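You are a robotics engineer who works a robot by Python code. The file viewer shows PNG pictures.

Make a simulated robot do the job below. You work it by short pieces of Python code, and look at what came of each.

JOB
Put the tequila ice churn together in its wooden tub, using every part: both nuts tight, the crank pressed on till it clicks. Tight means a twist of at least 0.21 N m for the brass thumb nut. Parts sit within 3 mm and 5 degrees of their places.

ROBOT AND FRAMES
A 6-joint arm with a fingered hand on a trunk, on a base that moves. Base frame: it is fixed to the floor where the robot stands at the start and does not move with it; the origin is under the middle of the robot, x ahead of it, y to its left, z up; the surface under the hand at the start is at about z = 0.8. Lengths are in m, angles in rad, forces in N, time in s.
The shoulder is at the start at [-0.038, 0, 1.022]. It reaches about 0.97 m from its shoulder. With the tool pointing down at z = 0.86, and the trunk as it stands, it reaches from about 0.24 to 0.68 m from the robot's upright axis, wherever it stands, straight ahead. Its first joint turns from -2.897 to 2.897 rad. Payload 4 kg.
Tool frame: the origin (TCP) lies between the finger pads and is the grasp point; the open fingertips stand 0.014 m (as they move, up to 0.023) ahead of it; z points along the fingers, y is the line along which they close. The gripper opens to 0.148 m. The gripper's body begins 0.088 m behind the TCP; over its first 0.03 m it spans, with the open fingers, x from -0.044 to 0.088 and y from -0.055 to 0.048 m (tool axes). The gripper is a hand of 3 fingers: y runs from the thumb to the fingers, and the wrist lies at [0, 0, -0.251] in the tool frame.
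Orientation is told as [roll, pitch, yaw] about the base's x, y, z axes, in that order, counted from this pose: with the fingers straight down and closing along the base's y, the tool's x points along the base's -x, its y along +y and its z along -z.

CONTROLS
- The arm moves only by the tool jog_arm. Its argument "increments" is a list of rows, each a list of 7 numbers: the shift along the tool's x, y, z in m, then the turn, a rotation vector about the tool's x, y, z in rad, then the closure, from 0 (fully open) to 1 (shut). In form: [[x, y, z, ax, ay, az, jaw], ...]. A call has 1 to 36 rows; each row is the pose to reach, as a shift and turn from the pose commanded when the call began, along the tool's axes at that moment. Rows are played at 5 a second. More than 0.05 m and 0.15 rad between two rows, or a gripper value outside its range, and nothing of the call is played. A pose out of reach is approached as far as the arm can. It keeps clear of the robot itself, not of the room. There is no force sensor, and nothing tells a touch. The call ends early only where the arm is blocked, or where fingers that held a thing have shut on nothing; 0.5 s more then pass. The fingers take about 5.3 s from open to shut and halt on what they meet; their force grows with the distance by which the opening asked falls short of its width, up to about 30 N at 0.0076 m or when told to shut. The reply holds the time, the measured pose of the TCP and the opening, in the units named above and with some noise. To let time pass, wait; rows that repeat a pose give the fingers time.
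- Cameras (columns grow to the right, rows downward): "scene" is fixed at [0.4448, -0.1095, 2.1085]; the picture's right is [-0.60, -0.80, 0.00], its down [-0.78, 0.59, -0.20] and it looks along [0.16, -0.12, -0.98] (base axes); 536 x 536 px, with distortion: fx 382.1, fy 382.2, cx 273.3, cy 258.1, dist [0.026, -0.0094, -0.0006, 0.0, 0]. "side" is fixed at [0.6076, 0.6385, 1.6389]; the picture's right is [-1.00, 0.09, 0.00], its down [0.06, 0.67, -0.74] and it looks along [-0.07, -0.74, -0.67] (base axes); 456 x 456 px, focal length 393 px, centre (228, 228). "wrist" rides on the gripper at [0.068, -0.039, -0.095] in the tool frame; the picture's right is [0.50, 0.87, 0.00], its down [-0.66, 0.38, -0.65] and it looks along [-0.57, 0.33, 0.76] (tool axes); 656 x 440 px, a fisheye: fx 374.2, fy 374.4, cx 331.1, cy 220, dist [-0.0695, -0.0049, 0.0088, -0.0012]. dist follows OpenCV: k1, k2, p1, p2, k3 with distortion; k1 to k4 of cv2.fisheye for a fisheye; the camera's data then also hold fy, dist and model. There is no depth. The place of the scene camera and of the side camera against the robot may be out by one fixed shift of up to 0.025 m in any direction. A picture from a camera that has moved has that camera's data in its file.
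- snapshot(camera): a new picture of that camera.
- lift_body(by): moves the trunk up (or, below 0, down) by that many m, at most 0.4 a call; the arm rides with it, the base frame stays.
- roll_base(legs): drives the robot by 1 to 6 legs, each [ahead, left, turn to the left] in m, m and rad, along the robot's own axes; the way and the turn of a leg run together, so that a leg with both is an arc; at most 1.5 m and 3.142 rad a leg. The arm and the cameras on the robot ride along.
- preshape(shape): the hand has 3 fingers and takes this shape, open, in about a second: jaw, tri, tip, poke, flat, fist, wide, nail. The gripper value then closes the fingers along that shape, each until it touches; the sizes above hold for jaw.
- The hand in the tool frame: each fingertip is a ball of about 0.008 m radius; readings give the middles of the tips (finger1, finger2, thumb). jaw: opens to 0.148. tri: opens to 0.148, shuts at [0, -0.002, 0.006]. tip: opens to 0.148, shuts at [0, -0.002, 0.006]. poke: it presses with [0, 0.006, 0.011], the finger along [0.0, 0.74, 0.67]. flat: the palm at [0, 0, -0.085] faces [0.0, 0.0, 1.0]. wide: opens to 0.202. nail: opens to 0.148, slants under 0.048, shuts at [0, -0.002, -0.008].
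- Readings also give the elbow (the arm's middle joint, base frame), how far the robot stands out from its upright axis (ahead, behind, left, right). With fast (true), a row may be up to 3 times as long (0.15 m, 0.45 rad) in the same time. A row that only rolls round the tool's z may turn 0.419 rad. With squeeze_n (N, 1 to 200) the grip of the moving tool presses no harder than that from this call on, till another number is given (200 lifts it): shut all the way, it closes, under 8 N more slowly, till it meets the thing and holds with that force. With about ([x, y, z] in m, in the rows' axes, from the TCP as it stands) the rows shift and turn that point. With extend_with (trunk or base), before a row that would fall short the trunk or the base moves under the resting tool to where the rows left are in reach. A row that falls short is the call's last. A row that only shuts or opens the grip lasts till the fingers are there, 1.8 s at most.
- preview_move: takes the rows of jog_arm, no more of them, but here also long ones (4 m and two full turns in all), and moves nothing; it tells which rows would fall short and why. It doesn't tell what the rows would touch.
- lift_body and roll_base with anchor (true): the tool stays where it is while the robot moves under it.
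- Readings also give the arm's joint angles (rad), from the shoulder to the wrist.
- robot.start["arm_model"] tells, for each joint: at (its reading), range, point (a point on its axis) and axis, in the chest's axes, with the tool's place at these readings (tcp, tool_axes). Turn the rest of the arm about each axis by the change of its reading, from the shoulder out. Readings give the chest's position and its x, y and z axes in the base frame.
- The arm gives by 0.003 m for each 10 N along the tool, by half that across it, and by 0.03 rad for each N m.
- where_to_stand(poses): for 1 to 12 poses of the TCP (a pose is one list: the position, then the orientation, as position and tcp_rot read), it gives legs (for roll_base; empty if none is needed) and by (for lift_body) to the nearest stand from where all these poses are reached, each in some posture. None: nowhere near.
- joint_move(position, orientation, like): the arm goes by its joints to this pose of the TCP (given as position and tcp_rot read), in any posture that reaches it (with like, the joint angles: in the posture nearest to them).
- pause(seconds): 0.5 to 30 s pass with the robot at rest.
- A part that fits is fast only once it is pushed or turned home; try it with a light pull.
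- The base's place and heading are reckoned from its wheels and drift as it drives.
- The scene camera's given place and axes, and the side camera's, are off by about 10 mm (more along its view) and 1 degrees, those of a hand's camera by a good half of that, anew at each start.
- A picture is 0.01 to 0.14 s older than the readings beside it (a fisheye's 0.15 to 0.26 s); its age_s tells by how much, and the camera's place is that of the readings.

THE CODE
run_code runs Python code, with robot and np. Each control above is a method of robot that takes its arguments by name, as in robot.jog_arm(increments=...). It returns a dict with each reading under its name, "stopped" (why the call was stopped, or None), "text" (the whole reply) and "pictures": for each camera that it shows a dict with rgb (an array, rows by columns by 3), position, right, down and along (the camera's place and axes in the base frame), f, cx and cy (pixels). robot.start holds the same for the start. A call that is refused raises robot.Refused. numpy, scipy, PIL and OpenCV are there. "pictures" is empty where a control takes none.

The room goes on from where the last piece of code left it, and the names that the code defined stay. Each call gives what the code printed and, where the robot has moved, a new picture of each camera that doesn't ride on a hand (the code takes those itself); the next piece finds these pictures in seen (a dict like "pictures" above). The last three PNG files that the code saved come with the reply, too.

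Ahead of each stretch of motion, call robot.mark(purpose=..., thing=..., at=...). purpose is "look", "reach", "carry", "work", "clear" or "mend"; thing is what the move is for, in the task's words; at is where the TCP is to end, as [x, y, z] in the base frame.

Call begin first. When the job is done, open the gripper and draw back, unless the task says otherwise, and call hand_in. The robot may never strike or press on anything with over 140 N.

Request:
begin()

```text
The code runs in /workdir/runs/start0.
clock: 0.0
position: [0.344, 0.0282, 1.1325]
tcp_rot: [-0.001, 0.0, 0.002]
grip_width: 0.148
shape: jaw
fingertips: [[0.0711, 0.041, 0.0055], [-0.071, 0.0408, 0.0061], [-0.0005, -0.0825, 0.0065]]
joint angles: [-0.093, -0.194, 0.0, 1.721, -0.017, 1.424, -1.478]
elbow: [-0.0037, -0.0028, 1.3963]
trunk travel left (down, up): [-0.172, 0.145]
robot x, y, heading: [-0.0009, 0.0005, -0.003]
stands out: [0.427, 0.313, 0.354, 0.26]
chest position: [-0.0681, -0.0012, 1.0269]
chest axes: [[0.982, 0.0, -0.1886], [0.0, 1.0, 0.0], [0.1886, 0.0, 0.982]]
at 0 s; pictures: scene, side
```

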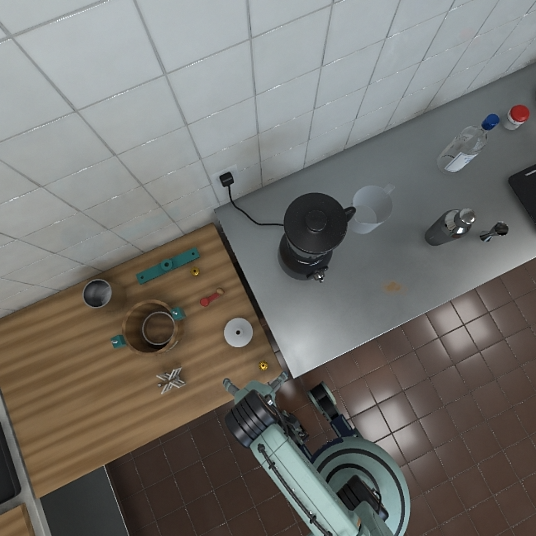

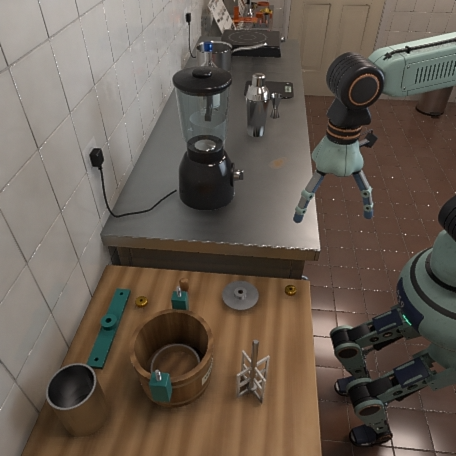

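```python
import cv2, os
from PIL import Image
print(robot.start.keys())
for k,v in robot.start.items():
    if k!='pictures': print(k, v)
P0=robot.start['pictures']
for k,v in P0.items():
    print(k,{a:b for a,b in v.items() if a!='rgb'}, v['rgb'].shape)
def crop(pic,box,s,name):
    im=Image.fromarray(pic['rgb'] if isinstance(pic,dict) else pic).crop(box)
    im=im.resize((im.width*s,im.height*s),Image.BICUBIC); im.save(name)
crop(P0['scene'],(70,230,300,410),5,'a.png')
crop(P0['side'],(30,260,330,456),4,'b.png')
w=robot.snapshot(camera='wrist')
print(w.keys()); 
print({a:b for a,b in w['pictures']['wrist'].items() if a!='rgb'})
crop(w['pictures']['wrist'],(0,0,656,440),2,'c.png')
```

```text
dict_keys(['stopped', 'text', 'clock', 'position', 'tcp_rot', 'grip_width', 'shape', 'fingertips', 'joint angles', 'elbow', 'trunk travel left (down, up)', 'robot x, y, heading', 'stands out', 'chest position', 'chest axes', 'pictures', 'arm_model'])
stopped None
text clock: 0.0
position: [0.344, 0.0282, 1.1325]
tcp_rot: [-0.001, 0.0, 0.002]
grip_width: 0.148
shape: jaw
fingertips: [[0.0711, 0.041, 0.0055], [-0.071, 0.0408, 0.0061], [-0.0005, -0.0825, 0.0065]]
joint angles: [-0.093, -0.194, 0.0, 1.721, -0.017, 1.424, -1.478]
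elbow: [-0.0037, -0.0028, 1.3963]
trunk travel left (down, up): [-0.172, 0.145]
robot x, y, heading: [-0.0009, 0.0005, -0.003]
stands out: [0.427, 0.313, 0.354, 0.26]
chest position: [-0.0681, -0.0012, 1.0269]
chest axes: [[0.982, 0.0, -0.1886], [0.0, 1.0, 0.0], [0.1886, 0.0, 0.982]]
clock 0.0
position [0.344, 0.0282, 1.1325]
tcp_rot [-0.001, 0.0, 0.002]
grip_width 0.148
shape jaw
fingertips [[0.0711, 0.041, 0.0055], [-0.071, 0.0408, 0.0061], [-0.0005, -0.0825, 0.0065]]
joint angles [-0.093, -0.194, 0.0, 1.721, -0.017, 1.424, -1.478]
elbow [-0.0037, -0.0028, 1.3963]
trunk travel left (down, up) [-0.172, 0.145]
robot x, y, heading [-0.0009, 0.0005, -0.003]
stands out [0.427, 0.313, 0.354, 0.26]
chest position [-0.0681, -0.0012, 1.0269]
chest axes [[0.982, 0.0, -0.1886], [0.0, 1.0, 0.0], [0.1886, 0.0, 0.982]]
arm_model {'at': [-0.0918, -0.19391, 0.0, 1.72177, -0.01745, 1.42471, -1.47812], 'range': [[-2.86234, 2.86234], [-1.46608, 2.05949], [0.0, 0.0], [0.03491, 2.56563], [-2.86234, 2.86234], [-2.00713, 2.00713], [-3.00197, 3.00197]], 'point': [[0.03, 0.0, -0.1675], [0.03, 0.0, 0.0], [0.0084, -0.002, 0.1102], [-0.0047, -0.0032, 0.3747], [0.1037, 0.0068, 0.4174], [0.3375, 0.0283, 0.4275], [0.3507, 0.0283, 0.3588]], 'axis': [[0.0, 0.0, -1.0], [-0.0916, 0.9958, 0.0], [0.0, 0.0, 0.0], [-0.0916, 0.9958, 0.0], [0.9949, 0.0916, 0.0429], [-0.0909, 0.9957, -0.0174], [0.1887, 0.0, -0.982]], 'slides': [False, False, False, False, False, False, False], 'tcp': [0.3848, 0.0283, 0.1814], 'tool_axes': [[-0.982, 0.0, -0.1887], [0.0, 1.0, 0.0], [0.1887, 0.0, -0.982]]}
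scene {'position': array([ 0.4448, -0.1095,  2.1085]), 'right': array([-0.6016, -0.7988,  0.    ]), 'down': array([-0.7835,  0.59  , -0.1951]), 'along': array([ 0.1558, -0.1174, -0.9808]), 'f': 382.1, 'cx': 273.3, 'cy': 258.1, 'fy': 382.2, 'dist': array([ 0.026 , -0.0094, -0.0006,  0.    ,  0.    ]), 'model': 'radial', 'age_s': 0.073} (536, 536, 3)
wrist {'position': array([ 0.2767, -0.011 ,  1.2257]), 'right': array([-4.997e-01,  8.662e-01,  7.000e-04]), 'down': array([0.655 , 0.3773, 0.6546]), 'along': array([ 0.5668,  0.3275, -0.756 ]), 'f': 374.2, 'cx': 331.1, 'cy': 220.0, 'fy': 374.4, 'dist': array([-0.0695, -0.0049,  0.0088, -0.0012]), 'model': 'fisheye', 'age_s': 0.227} (440, 656, 3)
side {'position': array([0.6076, 0.6385, 1.6389]), 'right': array([-0.9957,  0.0928,  0.    ]), 'down': array([ 0.0621,  0.6663, -0.7431]), 'along': array([-0.069 , -0.7398, -0.6692]), 'f': 393.4, 'cx': 228.0, 'cy': 228.0, 'age_s': 0.086} (456, 456, 3)
dict_keys(['stopped', 'text', 'taken', 'pictures'])
{'position': array([ 0.2767, -0.011 ,  1.2257]), 'right': array([-4.997e-01,  8.662e-01,  7.000e-04]), 'down': array([0.655 , 0.3773, 0.6546]), 'along': array([ 0.5668,  0.3275, -0.756 ]), 'f': 374.2, 'cx': 331.1, 'cy': 220.0, 'fy': 374.4, 'dist': array([-0.0695, -0.0049,  0.0088, -0.0012]), 'model': 'fisheye', 'age_s': 0.227}
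at 0 s; pictures: a.png, b.png, c.png
```

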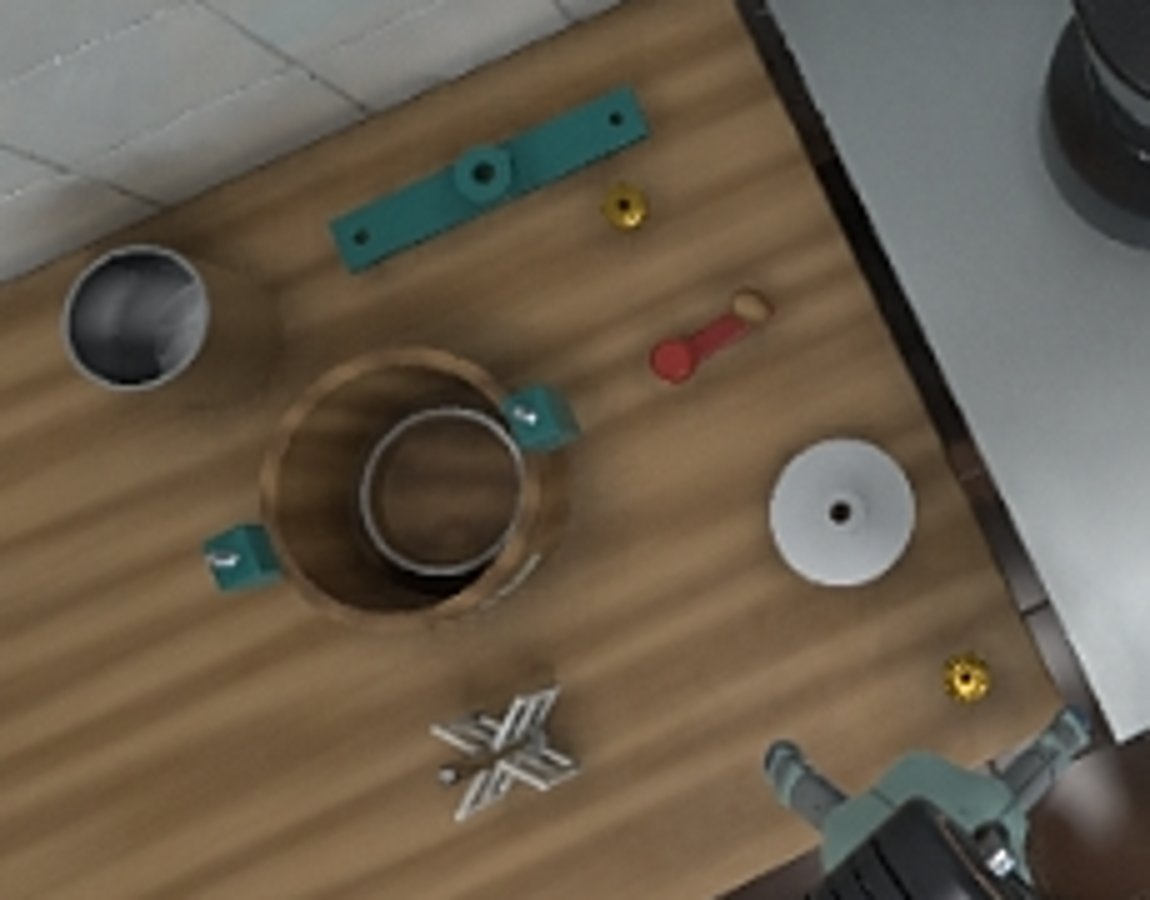

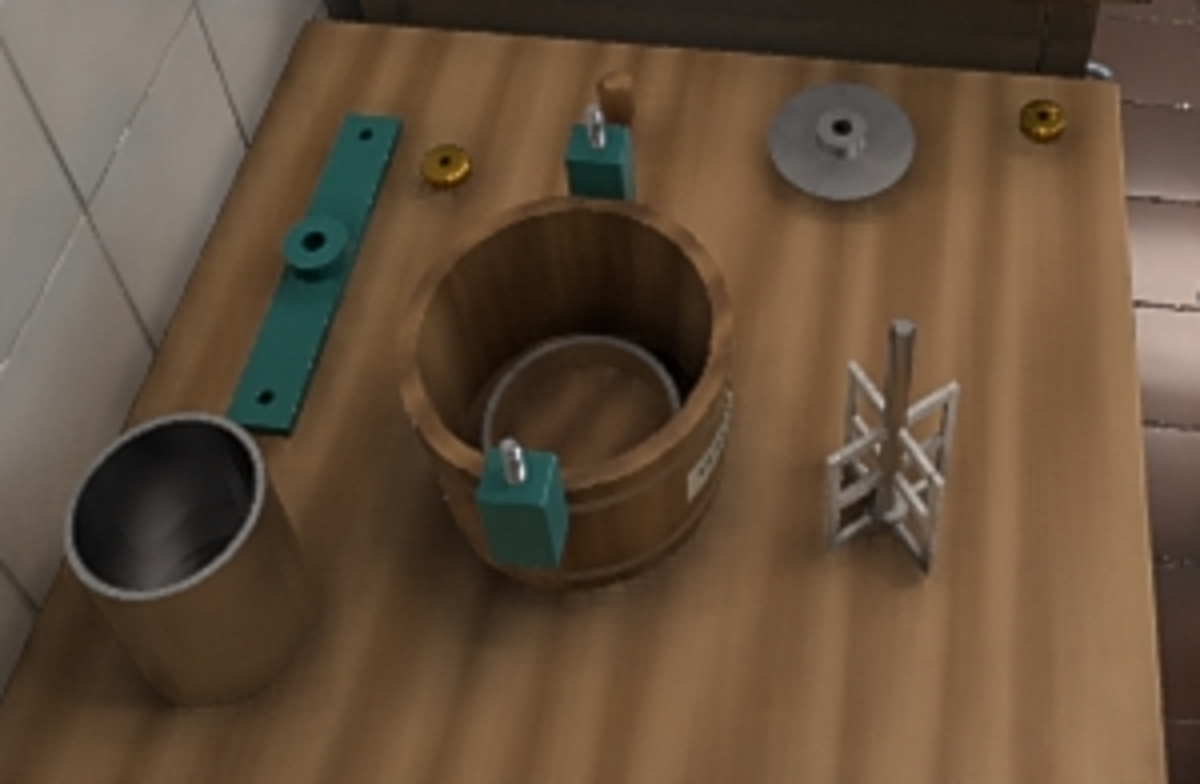

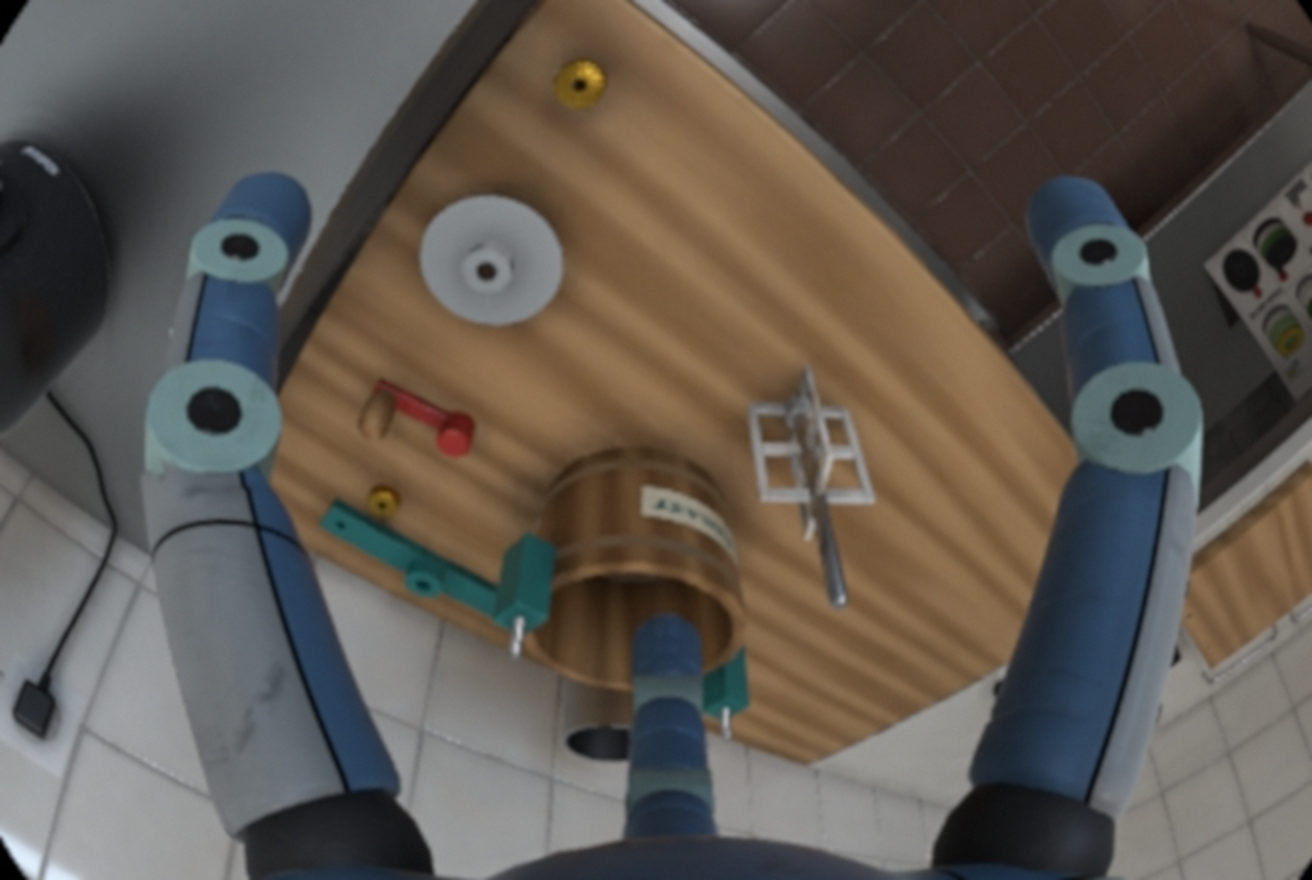

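```python
from scipy.spatial.transform import Rotation as Rot
from scipy.optimize import least_squares
W0=w['pictures']['wrist']
def Kof(p): return np.array([[p['f'],0,p['cx']],[0,p.get('fy',p['f']),p['cy']],[0,0,1.]])
def Rof(p):
    M=np.array([p['right'],p['down'],p['along']]).T
    u,s,vt=np.linalg.svd(M); return u@vt
def undist(p,uv):
    uv=np.array(uv,float).reshape(-1,1,2); K=Kof(p)
    if p.get('model')=='fisheye': n=cv2.fisheye.undistortPoints(uv,K,np.array(p['dist'],float))
    elif 'dist' in p: n=cv2.undistortPoints(uv,K,np.array(p['dist'],float))
    else: n=cv2.undistortPoints(uv,K,np.zeros(5))
    return n.reshape(-1,2)
def ray(p,uv):
    n=undist(p,uv); d=np.c_[n,np.ones(len(n))]@Rof(p).T
    d/=np.linalg.norm(d,axis=1)[:,None]
    return d if len(d)>1 else d[0]
def proj(p,X):
    X=np.array(X,float).reshape(-1,3); c=(X-np.array(p['position']))@Rof(p)
    if p.get('model')=='fisheye':
        r=np.hypot(c[:,0],c[:,1])+1e-12; th=np.arctan2(r,c[:,2]); k=p['dist']
        td=th*(1+k[0]*th**2+k[1]*th**4+k[2]*th**6+k[3]*th**8)
        x=c[:,0]/r*td; y=c[:,1]/r*td
    else:
        x=c[:,0]/c[:,2]; y=c[:,1]/c[:,2]
        if 'dist' in p:
            k1,k2,p1,p2,k3=p['dist']; r2=x*x+y*y; f=1+k1*r2+k2*r2**2+k3*r2**3
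            x,y=x*f+2*p1*x*y+p2*(r2+2*x*x), y*f+p1*(r2+2*y*y)+2*p2*x*y
    o=np.c_[x*p['f']+p['cx'],y*p.get('fy',p['f'])+p['cy']]
    return o if len(o)>1 else o[0]
def onz(p,uv,z):
    d=np.atleast_2d(ray(p,uv)); o=np.array(p['position']); r=o+d*((z-o[2])/d[:,2])[:,None]
    return r if len(r)>1 else r[0]
def tri(obs):
    A=np.zeros((3,3));b=np.zeros(3)
    for p,uv in obs:
        d=ray(p,uv);M=np.eye(3)-np.outer(d,d);A+=M;b+=M@np.array(p['position'])
    X=np.linalg.solve(A,b)
    return X,[np.round(proj(p,X)-np.array(uv),1).tolist() for p,uv in obs]
np.set_printoptions(precision=4,suppress=True,linewidth=150)
A=lambda x,y:(70+(x+.5)/5-.5,230+(y+.5)/5-.5)
B=lambda x,y:(30+(x+.5)/4-.5,260+(y+.5)/4-.5)
C=lambda x,y:((x+.5)/2-.5,(y+.5)/2-.5)
F0={'nutA':(A(966,678),B(1043,116),C(580,84)),
'nutB':(A(624,205),B(445,161),C(382,503)),
'lid':(A(841,512),B(842,127),C(487,271)),
'br1':(A(616,119),B(366,134),C(341,524)),
'brc':(A(483,173),B(314,241),C(423,585)),
'br2':(A(361,237),B(266,397),None),
'stud1':(A(519,411),B(594,109),C(516,652)),
'stud2':(A(213,559),B(509,445),C(728,734)),
'shaft':(A(447,775),B(903,326),C(839,601)),
'can':(A(136,317),B(166,506),None),
'knob':(A(749,304),B(616,82),C(372,428)),
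'ring':(A(444,492),B(582,425),None),
'hub':(A(673,361),None,C(455,439)),
}
for k,v in F0.items():
    obs=[(p,uv) for p,uv in zip((P0['scene'],P0['side'],W0),v) if uv is not None]
    print(k,*tri(obs), tri(obs[:2])[0])
```

```text
nutA [ 0.3825 -0.013   0.8172] [[-1.7, 2.8], [-0.9, 0.4], [-8.5, -2.7]] [ 0.3819 -0.021   0.8096]
nutB [ 0.7756 -0.0137  0.8092] [[-1.3, 2.3], [-0.2, 1.9], [-7.1, -0.2]] [ 0.7778 -0.0215  0.8076]
lid [ 0.5167 -0.0107  0.8219] [[-1.6, 2.8], [-0.6, 0.9], [-8.8, -1.6]] [ 0.5177 -0.019   0.8162]
br1 [ 0.8303 -0.0434  0.8057] [[-1.4, 2.1], [-0.2, 2.0], [-6.7, -0.3]] [ 0.8323 -0.0515  0.8046]
brc [0.8486 0.0497 0.8219] [[-1.4, 2.3], [-0.1, 1.7], [-6.4, -0.2]] [0.8516 0.0419 0.8186]
br2 [0.8703 0.1358 0.8008] [[0.3, 0.4], [-0.7, -0.1]] [0.8703 0.1358 0.8008]
stud1 [0.6652 0.0933 0.9793] [[-1.0, 3.6], [-0.6, 2.1], [-10.2, 0.8]] [0.668  0.0857 0.9784]
stud2 [0.7018 0.2787 0.9745] [[-0.2, 3.1], [0.1, 2.2], [-7.1, 1.7]] [0.7054 0.2738 0.9746]
shaft [0.52   0.2354 0.9802] [[0.1, 3.3], [-1.1, 0.6], [-6.6, 1.3]] [0.5226 0.2322 0.9787]
can [0.8759 0.2545 0.9096] [[0.5, 0.5], [-1.2, -0.1]] [0.8759 0.2545 0.9096]
knob [ 0.6624 -0.0428  0.8424] [[-1.6, 2.6], [-0.5, 1.7], [-8.7, -0.9]] [ 0.664  -0.0518  0.8393]
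ring [0.6866 0.1817 0.8215] [[0.4, 0.8], [-1.3, -0.1]] [0.6866 0.1817 0.8215]
hub [0.6729 0.0232 0.8014] [[-2.4, 1.7], [-5.6, -2.7]] [0.6729 0.0232 0.8014]
at 0 s; pictures: none, as the robot has not moved
```

```python
S,D=P0['scene'],P0['side']
print('corner back',tri([(S,(214,222.5)),(D,B(310,20))]))
print('corner front',onz(D,B(1119,85),0.795), onz(D,B(1168,780),0.795))
print('wall',onz(S,[(0,318),(100,274),(214,222.5)],0.795))
print('front',onz(S,[(38,498),(105,465),(225,405)],0.795))
print('counter corner',tri([(S,(292,378)),(D,(319.5,250))]),tri([(S,(215,209)),(D,(102,237))]))
print('blender top',tri([(S,(316,220)),(D,(202,74))]))
def circ(p,pts,z):
    Q=onz(p,pts,z)[:,:2]
    s=least_squares(lambda x:np.hypot(*(Q-x[:2]).T)-x[2],np.r_[Q.mean(0),.03]); return s.x
print('can',circ(S,[A(62,320),A(210,315),A(138,243),A(132,391)],.91))
print('tub outer',circ(S,[A(260,490),A(400,347),A(545,490),A(400,628)],.92))
print('tub in',circ(S,[A(276,490),A(400,363),A(527,490),A(400,611)],.92))
print('ring',circ(S,[A(363,494),A(446,410),A(525,490),A(440,573)],.82))
print('lid',circ(S,[A(769,512),A(843,438),A(915,512),A(840,586)],.80))
print('nut',circ(S,[A(943,678),A(966,654),A(990,678),A(966,702)],.805))
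print('tub centre',tri([(S,A(402,488)),(D,B(568,345))]))
for poses in ([[.876,.256,.90,0,0,0]],[[.876,.256,.90,0,0,0],[.85,.045,.81,0,0,0],[.687,.182,1.18,0,0,0],[.38,-.015,.81,0,0,0]],[[.876,.256,1.12,0,0,0]],[[.687,.182,1.18,0,0,0]]):
    print(robot.where_to_stand(poses=poses))
crop(S,(200,340,460,536),4,'a.png'); crop(D,(290,180,456,456),4,'b.png')
```

```text
corner back (array([ 0.8871, -0.176 ,  0.7874]), [[-0.1, -0.1], [0.1, 0.0]])
corner front [ 0.3151 -0.054   0.795 ] [0.3998 0.3817 0.795 ]
wall [[ 1.0421  0.5913  0.795 ]
 [ 0.9692  0.246   0.795 ]
 [ 0.8841 -0.1756  0.795 ]]
front [[0.4875 0.7652 0.795 ]
 [0.4423 0.5532 0.795 ]
 [0.3595 0.1509 0.795 ]]
counter corner (array([ 0.3016, -0.075 ,  0.8951]), [[0.6, 1.6], [-1.9, -0.1]]) (array([ 0.8904, -0.2014,  0.8759]), [[0.5, 0.8], [-1.1, -0.2]])
blender top (array([ 0.5853, -0.3396,  1.2724]), [[1.0, 1.7], [-1.8, -0.4]])
can [0.8784 0.2544 0.046 ]
tub outer [0.6892 0.1768 0.0856]
tub in [0.6896 0.1773 0.0754]
ring [0.6904 0.1813 0.0532]
lid [ 0.5222 -0.0194  0.0489]
nut [ 0.3856 -0.0221  0.0153]
tub centre (array([0.6874, 0.1822, 0.905 ]), [[0.6, 1.1], [-1.8, -0.2]])
{'stopped': None, 'text': 'legs: [[0.3, 0.375, 0.0]]\nby: 0.1', 'legs': [[0.3, 0.375, 0.0]], 'by': 0.1, 'pictures': {}}
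{'stopped': None, 'text': 'legs: [[0.3, 0.375, 0.0]]\nby: 0.1', 'legs': [[0.3, 0.375, 0.0]], 'by': 0.1, 'pictures': {}}
{'stopped': None, 'text': 'legs: [[0.3, 0.375, 0.0]]\nby: 0.1', 'legs': [[0.3, 0.375, 0.0]], 'by': 0.1, 'pictures': {}}
{'stopped': None, 'text': 'legs: [[0.225, 0.3, 0.0]]\nby: 0.1', 'legs': [[0.225, 0.3, 0.0]], 'by': 0.1, 'pictures': {}}
at 0 s; pictures: scene, side, a.png, b.png
```

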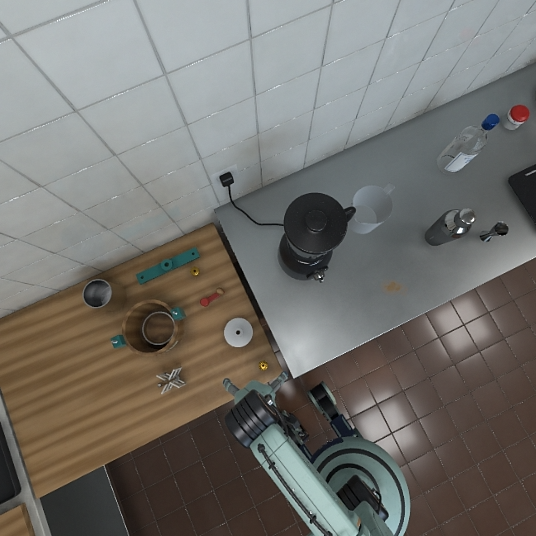

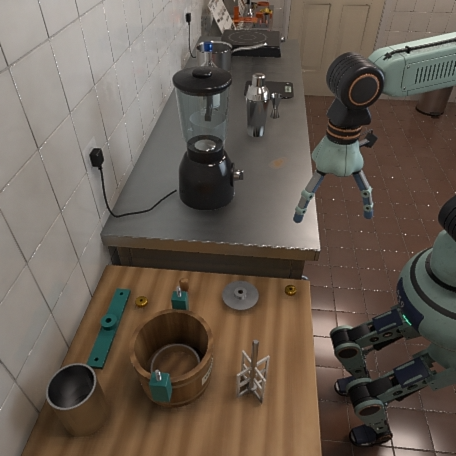

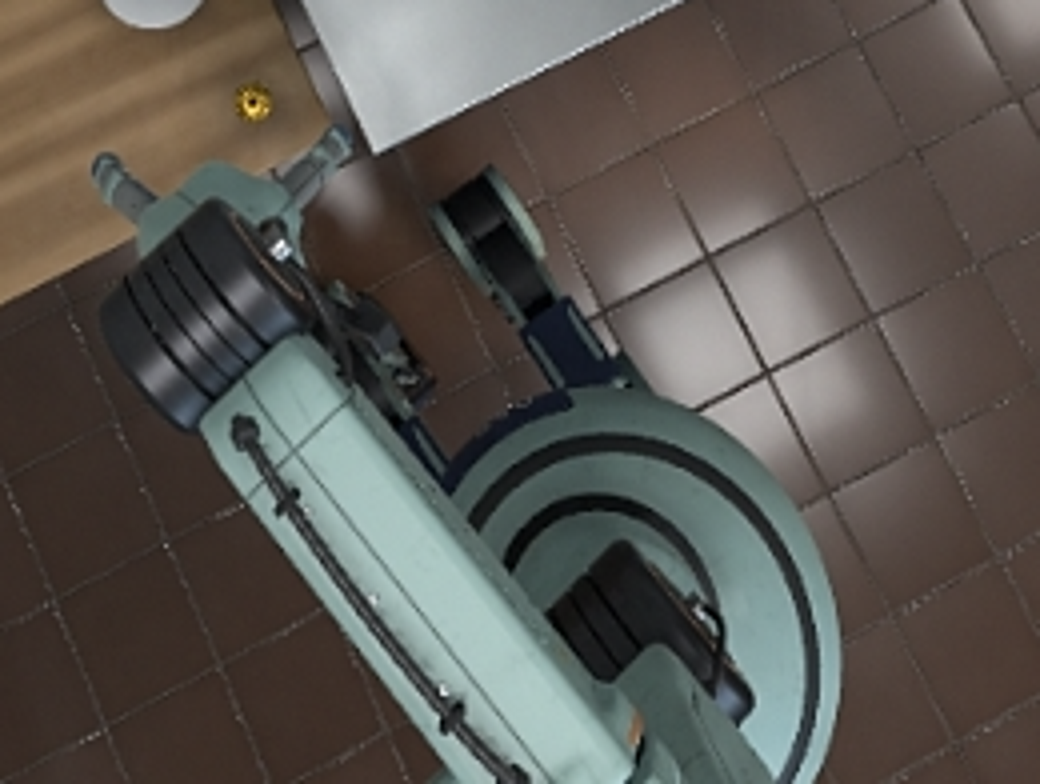

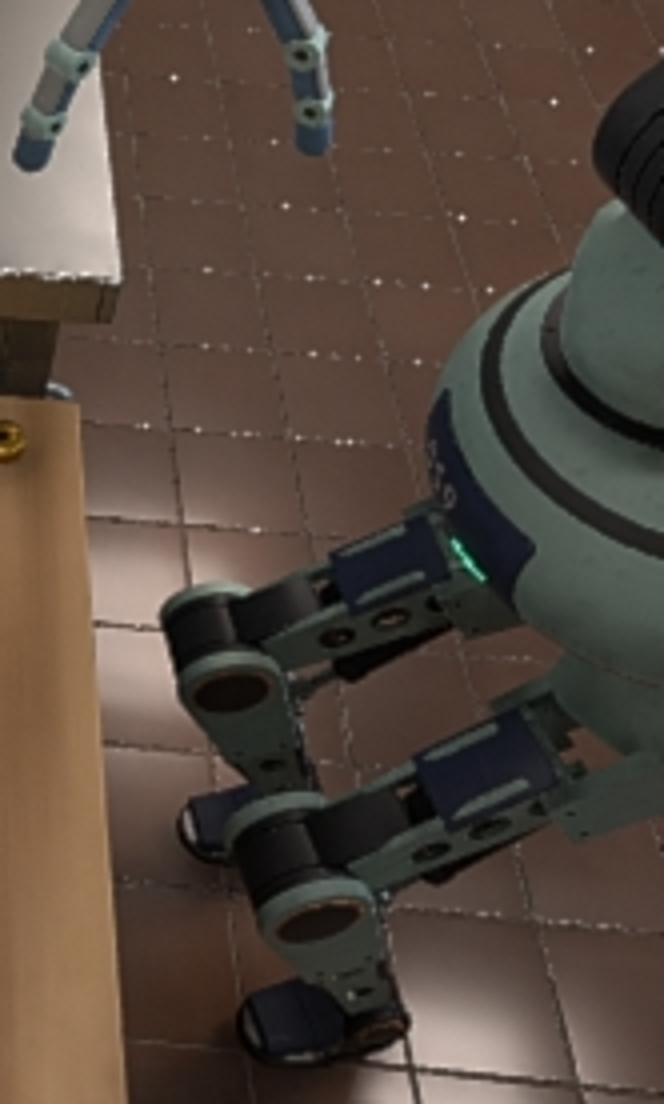

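```python
E=lambda x,y:(200+x/4,340+y/4); G=lambda x,y:(290+x/4,180+y/4)
for z in (.7,.75,.8): print(z,circ(S,[E(445,490),E(490,430),E(600,388),E(700,412),E(790,500),E(842,640),E(825,750)],z))
print('knee',tri([(S,E(490,225)),(D,G(215,630))]))
for poses in ([[.85,.045,.81,0,0,0]],[[.777,-.018,.81,0,0,0]],[[.673,.023,.82,0,0,0]],[[.72,.02,.82,0,0,0]],[[.75,.2,.82,0,0,0]],[[.8,.2,.82,0,0,0]],[[.85,.3,.82,0,0,0]],[[.9,.5,.82,0,0,0]],[[.95,.3,.82,0,0,0]],[[1.0,.3,.82,0,0,0]],[[1.05,.3,.82,0,0,0]]):
    print(poses,robot.where_to_stand(poses=poses)['text'].replace('\n',' '))
print(robot.preview_move(increments=[[-0.53,0.23,0.23,0,0,0,0]])['text'])
```

```text
0.7 [-0.1414 -0.0081  0.182 ]
0.75 [-0.1206 -0.0117  0.1756]
0.8 [-0.0998 -0.0153  0.1691]
knee (array([ 0.1096, -0.1217,  0.3751]), [[-0.1, -0.2], [0.2, 0.0]])
[[0.85, 0.045, 0.81, 0, 0, 0]] legs: [[0.3, 0.375, 0.0]] by: 0.1
[[0.777, -0.018, 0.81, 0, 0, 0]] legs: [[0.3, 0.375, 0.0]] by: 0.1
[[0.673, 0.023, 0.82, 0, 0, 0]] legs: [[0.225, 0.3, 0.0]] by: 0.0
[[0.72, 0.02, 0.82, 0, 0, 0]] legs: [[0.3, 0.375, 0.0]] by: 0.1
[[0.75, 0.2, 0.82, 0, 0, 0]] legs: [[0.225, 0.3, 0.0]] by: 0.0
[[0.8, 0.2, 0.82, 0, 0, 0]] legs: [[0.3, 0.375, 0.0]] by: 0.1
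[[0.85, 0.3, 0.82, 0, 0, 0]] legs: [[0.3, 0.375, 0.0]] by: 0.1
[[0.9, 0.5, 0.82, 0, 0, 0]] legs: [[0.3, 0.45, 0.0]] by: 0.1
[[0.95, 0.3, 0.82, 0, 0, 0]] legs: [[0.3, 0.375, 0.0]] by: 0.1
[[1.0, 0.3, 0.82, 0, 0, 0]] legs: None by: None
[[1.05, 0.3, 0.82, 0, 0, 0]] legs: None by: None
would fall short: row 1 (row 1: the arm is stretched; short by 0.287 m and 0.0 rad; no clear posture reaches the last pose from here; it does with the base 0.3 m ahead and 0.0 to the left and the trunk moved by 0.15; with extend_with the robot looks for a place from which the rows are in reach)
fingertips at the last pose, as now bent (base frame): [[0.803, 0.299, 0.897], [0.945, 0.299, 0.897], [0.874, 0.176, 0.897]]
at 0 s; pictures: scene, side
```

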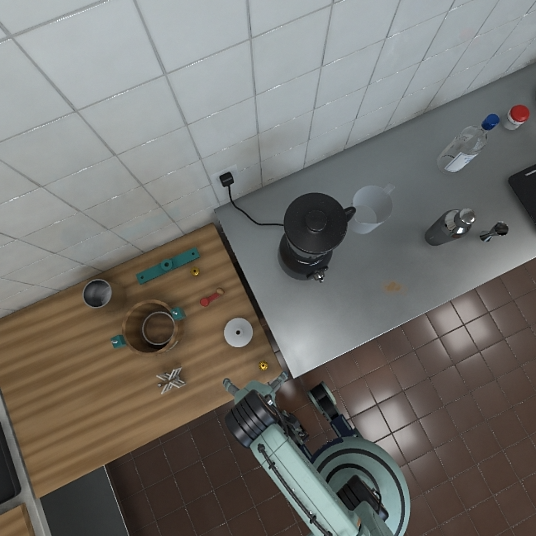

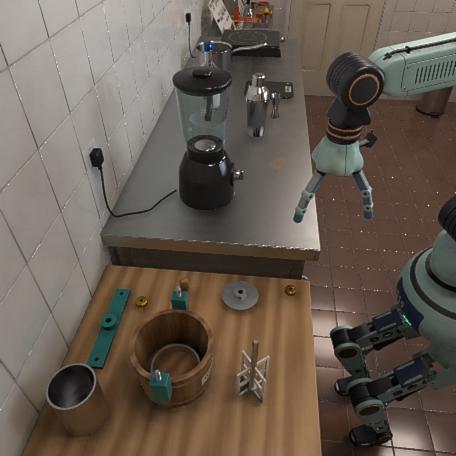

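```python
LOG=[]
def snap(tag=''):
    p=robot.snapshot(camera='wrist')['pictures']['wrist']; p['tag']=tag; LOG.append(p); return p
def snapavg(cam,n=6):
    ps=[robot.snapshot(camera=cam)['pictures'][cam] for i in range(n)]
    p=dict(ps[-1]); p['rgb']=np.mean([q['rgb'].astype(float) for q in ps],0).round().astype(np.uint8)
    p['sd']=np.std([q['rgb'].astype(float) for q in ps],0).mean(); p['psd']=np.std([q['position'] for q in ps],0)
    return p
W0=snapavg('wrist'); S0=snapavg('scene'); D0=snapavg('side'); print(W0['sd'],W0['psd'],S0['sd'],D0['sd'])
robot.mark(purpose='reach',thing='steel can of the churn',at=[0.876,0.256,0.895])
r=robot.lift_body(by=0.1); print(r['text'])
W1=snapavg('wrist'); print({a:b for a,b in W1.items() if a!='rgb'})
crop(W1,(0,0,656,440),2,'c.png')
```

```text
4.351139020744782 [0. 0. 0.] 0.6978433224500086 0.6636320688935835
clock: 1.8
position: [0.3433, 0.0277, 1.232]
tcp_rot: [-0.001, 0.0, 0.002]
grip_width: 0.148
shape: jaw
fingertips: [[0.0711, 0.041, 0.0055], [-0.071, 0.0408, 0.0061], [-0.0005, -0.0825, 0.0065]]
joint angles: [-0.089, -0.175, 0.0, 1.761, -0.012, 1.421, -1.482]
elbow: [-0.0032, -0.0032, 1.4961]
trunk travel left (down, up): [-0.272, 0.045]
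robot x, y, heading: [-0.0009, 0.0005, -0.003]
stands out: [0.426, 0.281, 0.354, 0.26]
chest position: [-0.0576, 0.0009, 1.1256]
chest axes: [[0.9909, 0.0, -0.1348], [0.0, 1.0, 0.0], [0.1348, 0.0, 0.9909]]
{'position': array([ 0.2761, -0.0131,  1.3266]), 'right': array([-0.4995,  0.8663, -0.0005]), 'down': array([0.6557, 0.3785, 0.6532]), 'along': array([ 0.566 ,  0.326 , -0.7572]), 'f': 374.2, 'cx': 331.1, 'cy': 220.0, 'fy': 374.4, 'dist': array([-0.0695, -0.0049,  0.0088, -0.0012]), 'model': 'fisheye', 'age_s': 0.216, 'sd': np.float64(1.6675271682436987), 'psd': array([0., 0., 0.])}
at 2 s; pictures: scene, side, c.png
```

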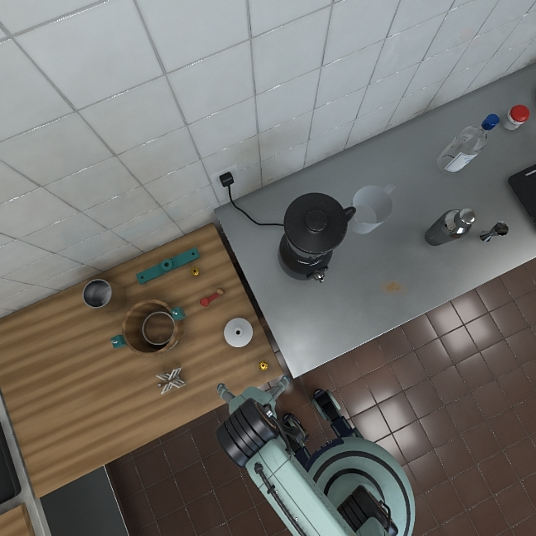

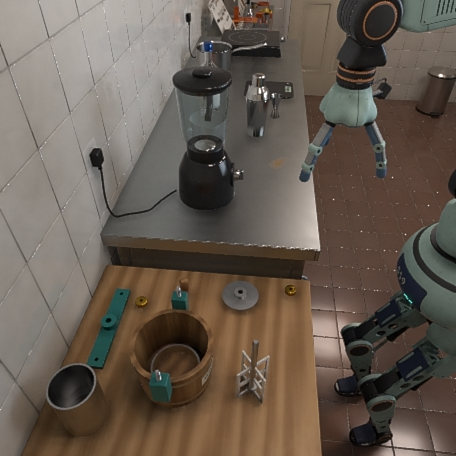

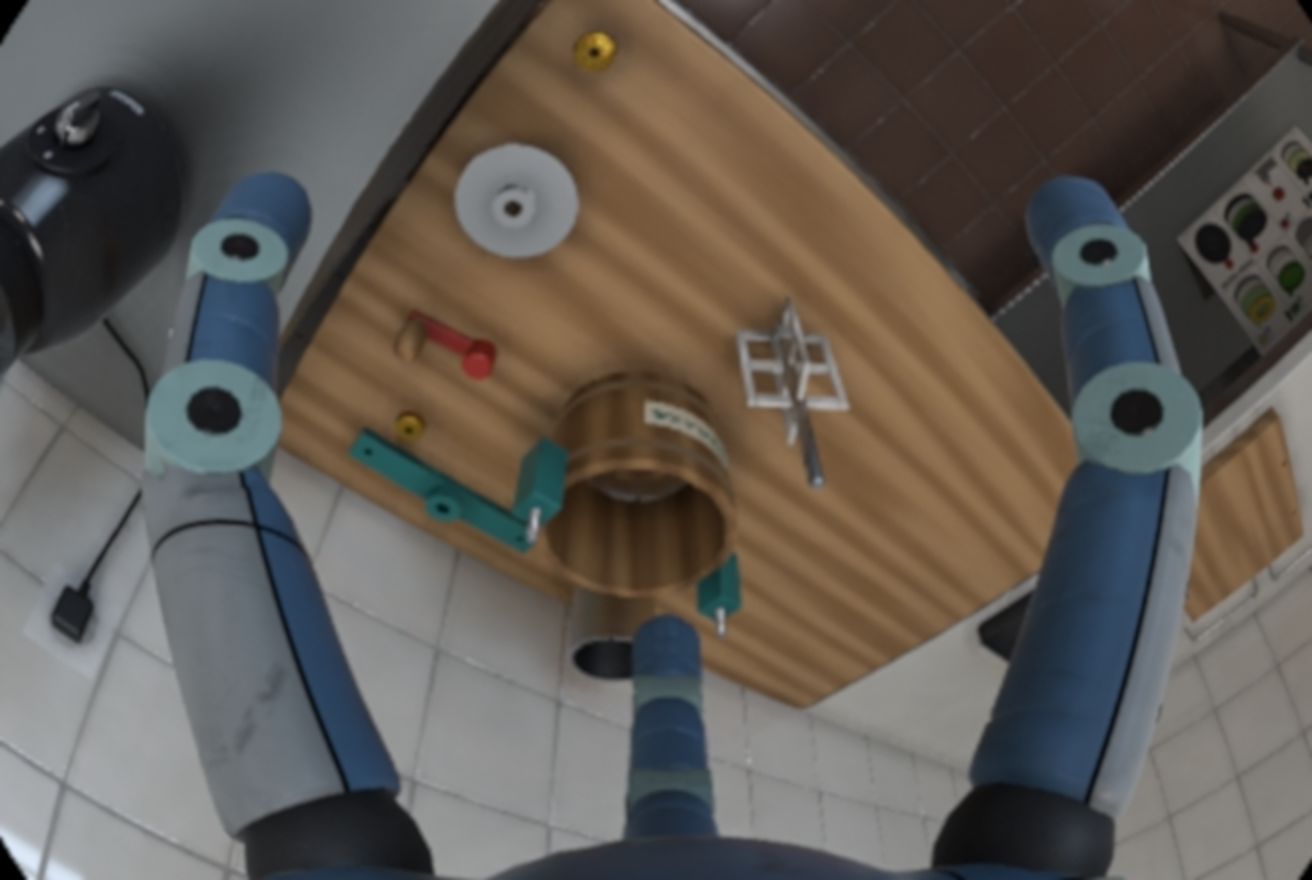

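```python
S1=snapavg('scene'); D1=snapavg('side'); R1=r
r=robot.roll_base(legs=[[0.11,0.27,0],[0.165,0.075,0]]); print(r['text'])
W2=snapavg('wrist'); print({a:b for a,b in W2.items() if a!='rgb'})
crop(W2,(0,0,656,440),2,'c.png')
```

```text
clock: 6.4
position: [0.6206, 0.371, 1.2324]
tcp_rot: [0.001, 0.001, -0.005]
grip_width: 0.148
shape: jaw
fingertips: [[0.0711, 0.041, 0.0055], [-0.071, 0.0408, 0.0061], [-0.0005, -0.0825, 0.0065]]
joint angles: [-0.089, -0.175, 0.0, 1.759, -0.012, 1.422, -1.482]
elbow: [0.2789, 0.3421, 1.4976]
trunk travel left (down, up): [-0.272, 0.045]
robot x, y, heading: [0.2786, 0.3446, -0.007]
stands out: [0.427, 0.28, 0.354, 0.26]
chest position: [0.2203, 0.3445, 1.1254]
chest axes: [[0.9908, -0.0044, -0.1354], [0.0044, 1.0, 0.0001], [0.1354, -0.0007, 0.9908]]
{'position': array([0.5523, 0.3312, 1.3274]), 'right': array([-0.4949,  0.869 , -0.0004]), 'down': array([0.6568, 0.3744, 0.6545]), 'along': array([ 0.5689,  0.3237, -0.7561]), 'f': 374.2, 'cx': 331.1, 'cy': 220.0, 'fy': 374.4, 'dist': array([-0.0695, -0.0049,  0.0088, -0.0012]), 'model': 'fisheye', 'age_s': 0.225, 'sd': np.float64(5.898071788540339), 'psd': array([0., 0., 0.])}
at 6 s; pictures: scene, side, c.png
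```

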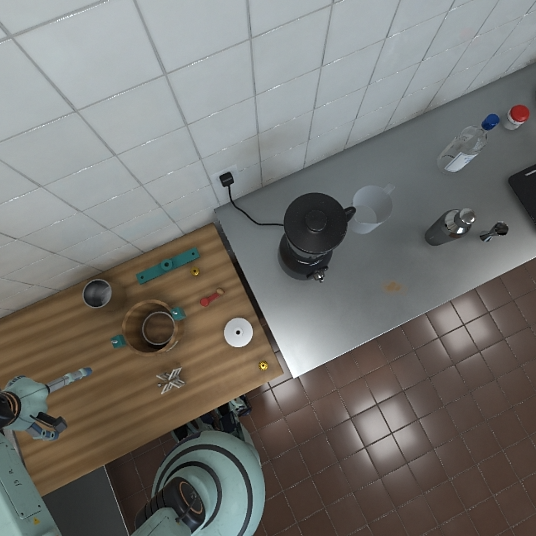

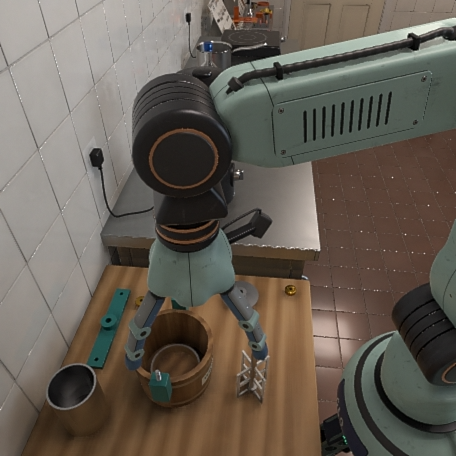

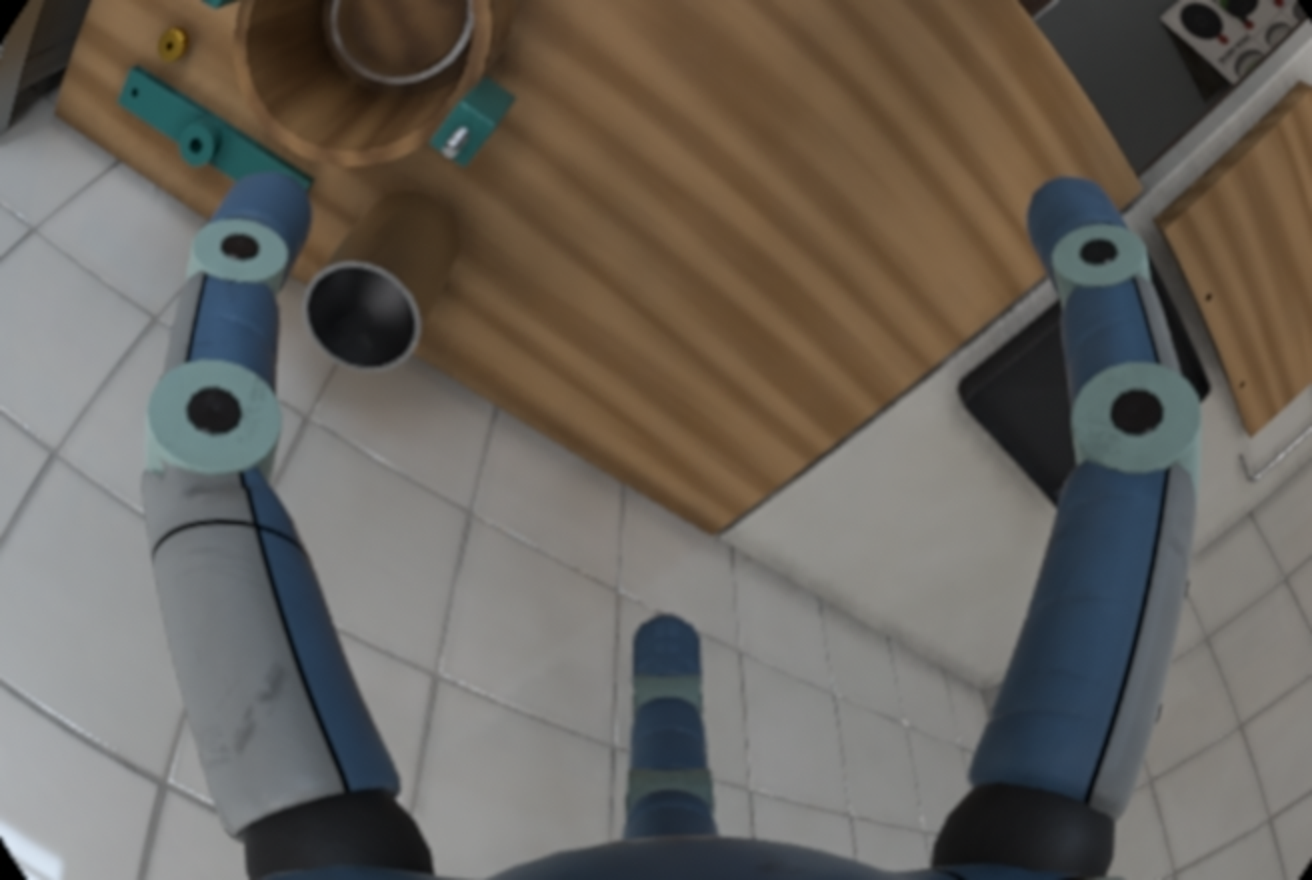

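```python
from scipy.interpolate import PchipInterpolator
S2=snapavg('scene'); D2=snapavg('side'); R2=r
RD=np.diag([-1.,1,-1])
def Rtool(rpy): return Rot.from_euler('xyz',rpy).as_matrix()@RD
# commanded state: x y z roll pitch yaw closure
CMD=np.array([0.6206,0.371,1.2324,0.0,0.0,-0.0045,0.0])
HIST=[]; VIEWS={}
def rows_for(states):
    Rc=Rtool(CMD[3:6]); rows=[]
    for s in states:
        d=Rc.T@(s[:3]-CMD[:3]); rv=Rot.from_matrix(Rc.T@Rtool(s[3:6])).as_rotvec()
        want=-(s[5]-CMD[5])
        if abs(want)>3.0 and rv[2]*want<0:
            n=np.linalg.norm(rv); rv=rv/n*(n-2*np.pi)
        rows.append([float(x) for x in np.r_[d,rv,np.clip(s[6],0,1)]])
    return rows
def st(p=None,yaw=None,c=None,rp=None,base=None,d=None):
    s=(CMD if base is None else base).copy()
    if p is not None: s[:3]=p
    if d is not None: s[:3]+=d
    if yaw is not None: s[5]=yaw
    if rp is not None: s[3:5]=rp
    if c is not None: s[6]=c
    return s
def plan(wps,v=0.035,wv=0.13,cv=0.045):
    P=np.array([CMD]+list(wps)); dd=np.diff(P,axis=0)
    L=np.maximum.reduce([np.linalg.norm(dd[:,:3],axis=1)/v,np.linalg.norm(dd[:,3:6],axis=1)/wv,np.abs(dd[:,6])/cv,np.full(len(dd),1e-3)])
    T=np.r_[0,np.cumsum(L)]; f=PchipInterpolator(T,P,axis=0)
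    tt=np.linspace(0,T[-1],600); Q=f(tt); dq=np.diff(Q,axis=0)
    l=np.r_[0,np.cumsum(np.maximum.reduce([np.linalg.norm(dq[:,:3],axis=1)/v,np.linalg.norm(dq[:,3:6],axis=1)/wv,np.abs(dq[:,6])/cv])+1e-9)]
    n=1
    while True:
        k=np.arange(n); wgt=np.minimum(1,np.minimum((k+1)/2.5,(n-k)/2.5))
        if wgt.sum()>=l[-1]: break
        n+=1
    return f(np.interp(np.cumsum(wgt)/wgt.sum()*l[-1],l,tt))
def play(states,quiet=False,**kw):
    global CMD,r
    for i in range(0,len(states),36):
        ch=states[i:i+36]
        r=robot.jog_arm(increments=rows_for(ch),**kw)
        CMD=np.array(ch[-1]).copy(); HIST.append((CMD.copy(),{k:v for k,v in r.items() if k!='pictures'}))
        if r['stopped']: print('STOPPED',r['text']); return r
    if not quiet: print('t',r['clock'],'cmd',CMD,'\n  err mm',np.round((np.array(r['position'])-CMD[:3])*1e3,1),'rot',r['tcp_rot'],'w',r['grip_width'],'q',r['joint angles'],'\n  tips',r['fingertips'],'chest',r['chest position'],r['robot x, y, heading'])
    return r
def go(*wps,v=0.035,wv=0.13,cv=0.045,check=True,**kw):
    s=plan(wps,v,wv,cv)
    if check:
        idx=np.unique(np.linspace(0,len(s)-1,min(len(s),30)).round().astype(int))
        t=robot.preview_move(increments=rows_for(s[idx]))['text']
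        if 'would fall short: row' in t: print('NOT MOVED:',t); return None
    return play(s,**kw)
def view(name,n=5,show=True):
    ps=[robot.snapshot(camera='wrist')['pictures']['wrist'] for i in range(n+2)][2:]
    p=dict(ps[-1]); p['rgb']=np.mean([q['rgb'].astype(float) for q in ps],0).round().astype(np.uint8)
    p['sd']=np.std([q['rgb'].astype(float) for q in ps],0).mean()
    p['cmd']=CMD.copy(); p['read']={k:v for k,v in r.items() if k!='pictures'}; VIEWS[name]=p
    if show: crop(p,(0,0,656,440),2,'c.png')
    return p
view('v0',show=False); print(VIEWS['v0']['sd'],VIEWS['v0']['position'])
print(robot.preview_move(increments=rows_for([st([.70,.33,1.15],-1.4),st([.876,.256,1.0],-1.77),st([.876,.256,.89],-1.77),st([.876,.256,1.09],-1.77),st([.85,.045,.81],-1.77),st([.85,.045,1.0],-1.77),st([.687,.182,1.16],-1.77),st([.38,-.015,.81],-1.77)]))['text'])
go(st([.70,.33,1.15],-1.4))
print(list(r['pictures'].keys()))
p=view('v1'); print(p['sd'],p['position'])
```

```text
3.471734672217997 [0.5523 0.3312 1.3274]
every row is in reach
fingertips at the last pose, as now bent (base frame): [[0.435, 0.047, 0.804], [0.406, -0.092, 0.804], [0.3, 0.002, 0.804]]
t 9.5 cmd [ 0.7   0.33  1.15  0.    0.   -1.4   0.  ] 
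  err mm [ 1.2  1.1 -0.1] rot [0.003, -0.002, -1.401] w 0.148 q [0.03, 0.063, 0.0, 1.714, 0.003, 1.225, -0.204] 
  tips [[0.0711, 0.041, 0.0055], [-0.071, 0.0408, 0.0061], [-0.0005, -0.0825, 0.0065]] chest [0.2219, 0.3465, 1.1261] [0.2788, 0.3447, -0.007]
[]
6.031150508564782 [0.6517 0.3888 1.2443]
at 9 s; pictures: scene, side, c.png
```

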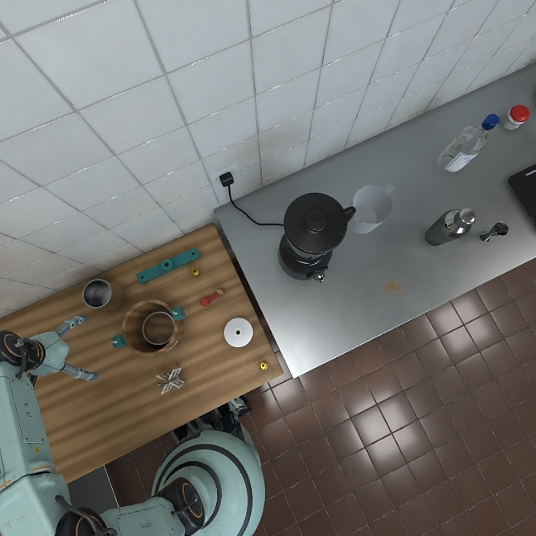

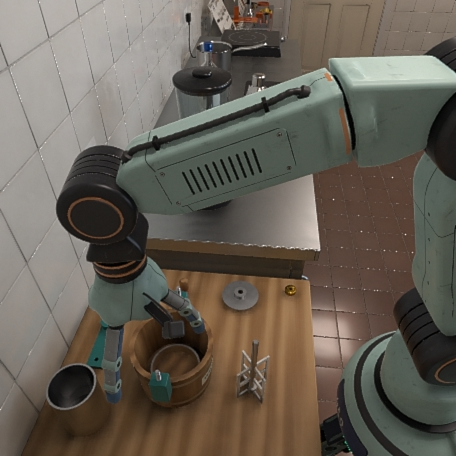

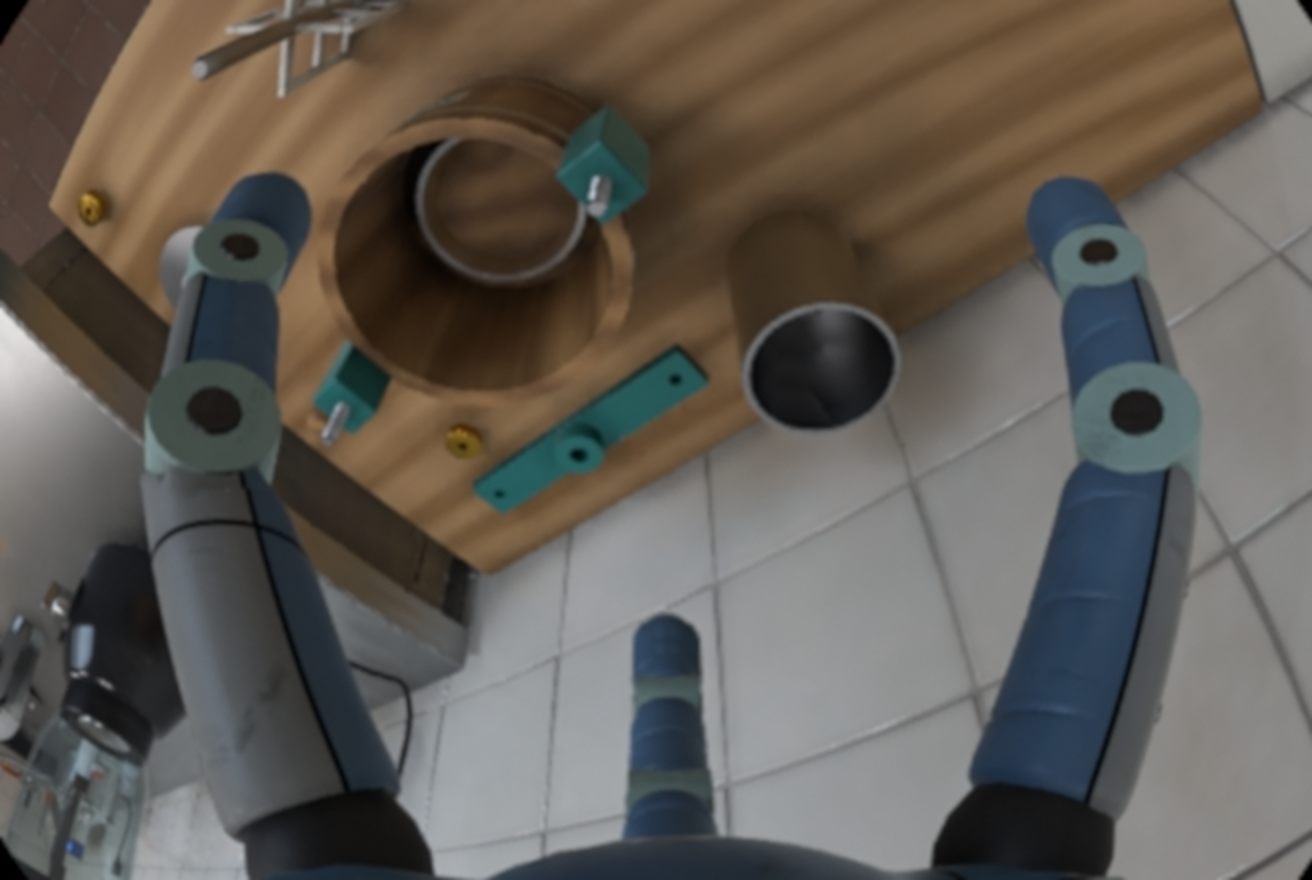

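```python
v0,v1=VIEWS['v0'],VIEWS['v1']
for k,a,b in [('can',C(362,315),C(822,367)),('nutB',C(171,45),C(462,445)),('br1',C(134,92),C(499,494)),('brc',C(195,145),C(578,455)),('stud2',C(449,152),C(596,209))]:
    print(k,*tri([(v0,a),(v1,b)]))
print(circ(v1,[C(742,370),C(901,362),C(830,301),C(815,433)],.91))
print(circ(v1,[C(420,200),C(500,281),C(584,210),C(450,142)],.82))
ps=[robot.snapshot(camera='wrist')['pictures']['wrist'] for i in range(4)]
print([q['rgb'].mean() for q in ps])
crop(ps[-1],(80,0,480,270),3,'c.png')
```

```text
can [0.8503 0.2756 0.9383] [[-0.9, 1.0], [-0.6, -1.6]]
nutB [0.7662 0.0115 0.8278] [[-0.7, 0.7], [-0.3, -1.0]]
br1 [ 0.8188 -0.0208  0.8225] [[-0.4, 0.4], [-0.2, -0.5]]
brc [0.8352 0.0711 0.8415] [[-0.5, 0.6], [-0.3, -0.8]]
stud2 [0.6991 0.2935 0.9927] [[-2.9, 1.6], [-0.8, -4.2]]
[0.8733 0.2626 0.0457]
[0.687  0.1889 0.0532]
[np.float64(95.94085019401331), np.float64(98.79820422209905), np.float64(99.58565802845528), np.float64(90.70650175535846)]
at 9 s; pictures: c.png
```

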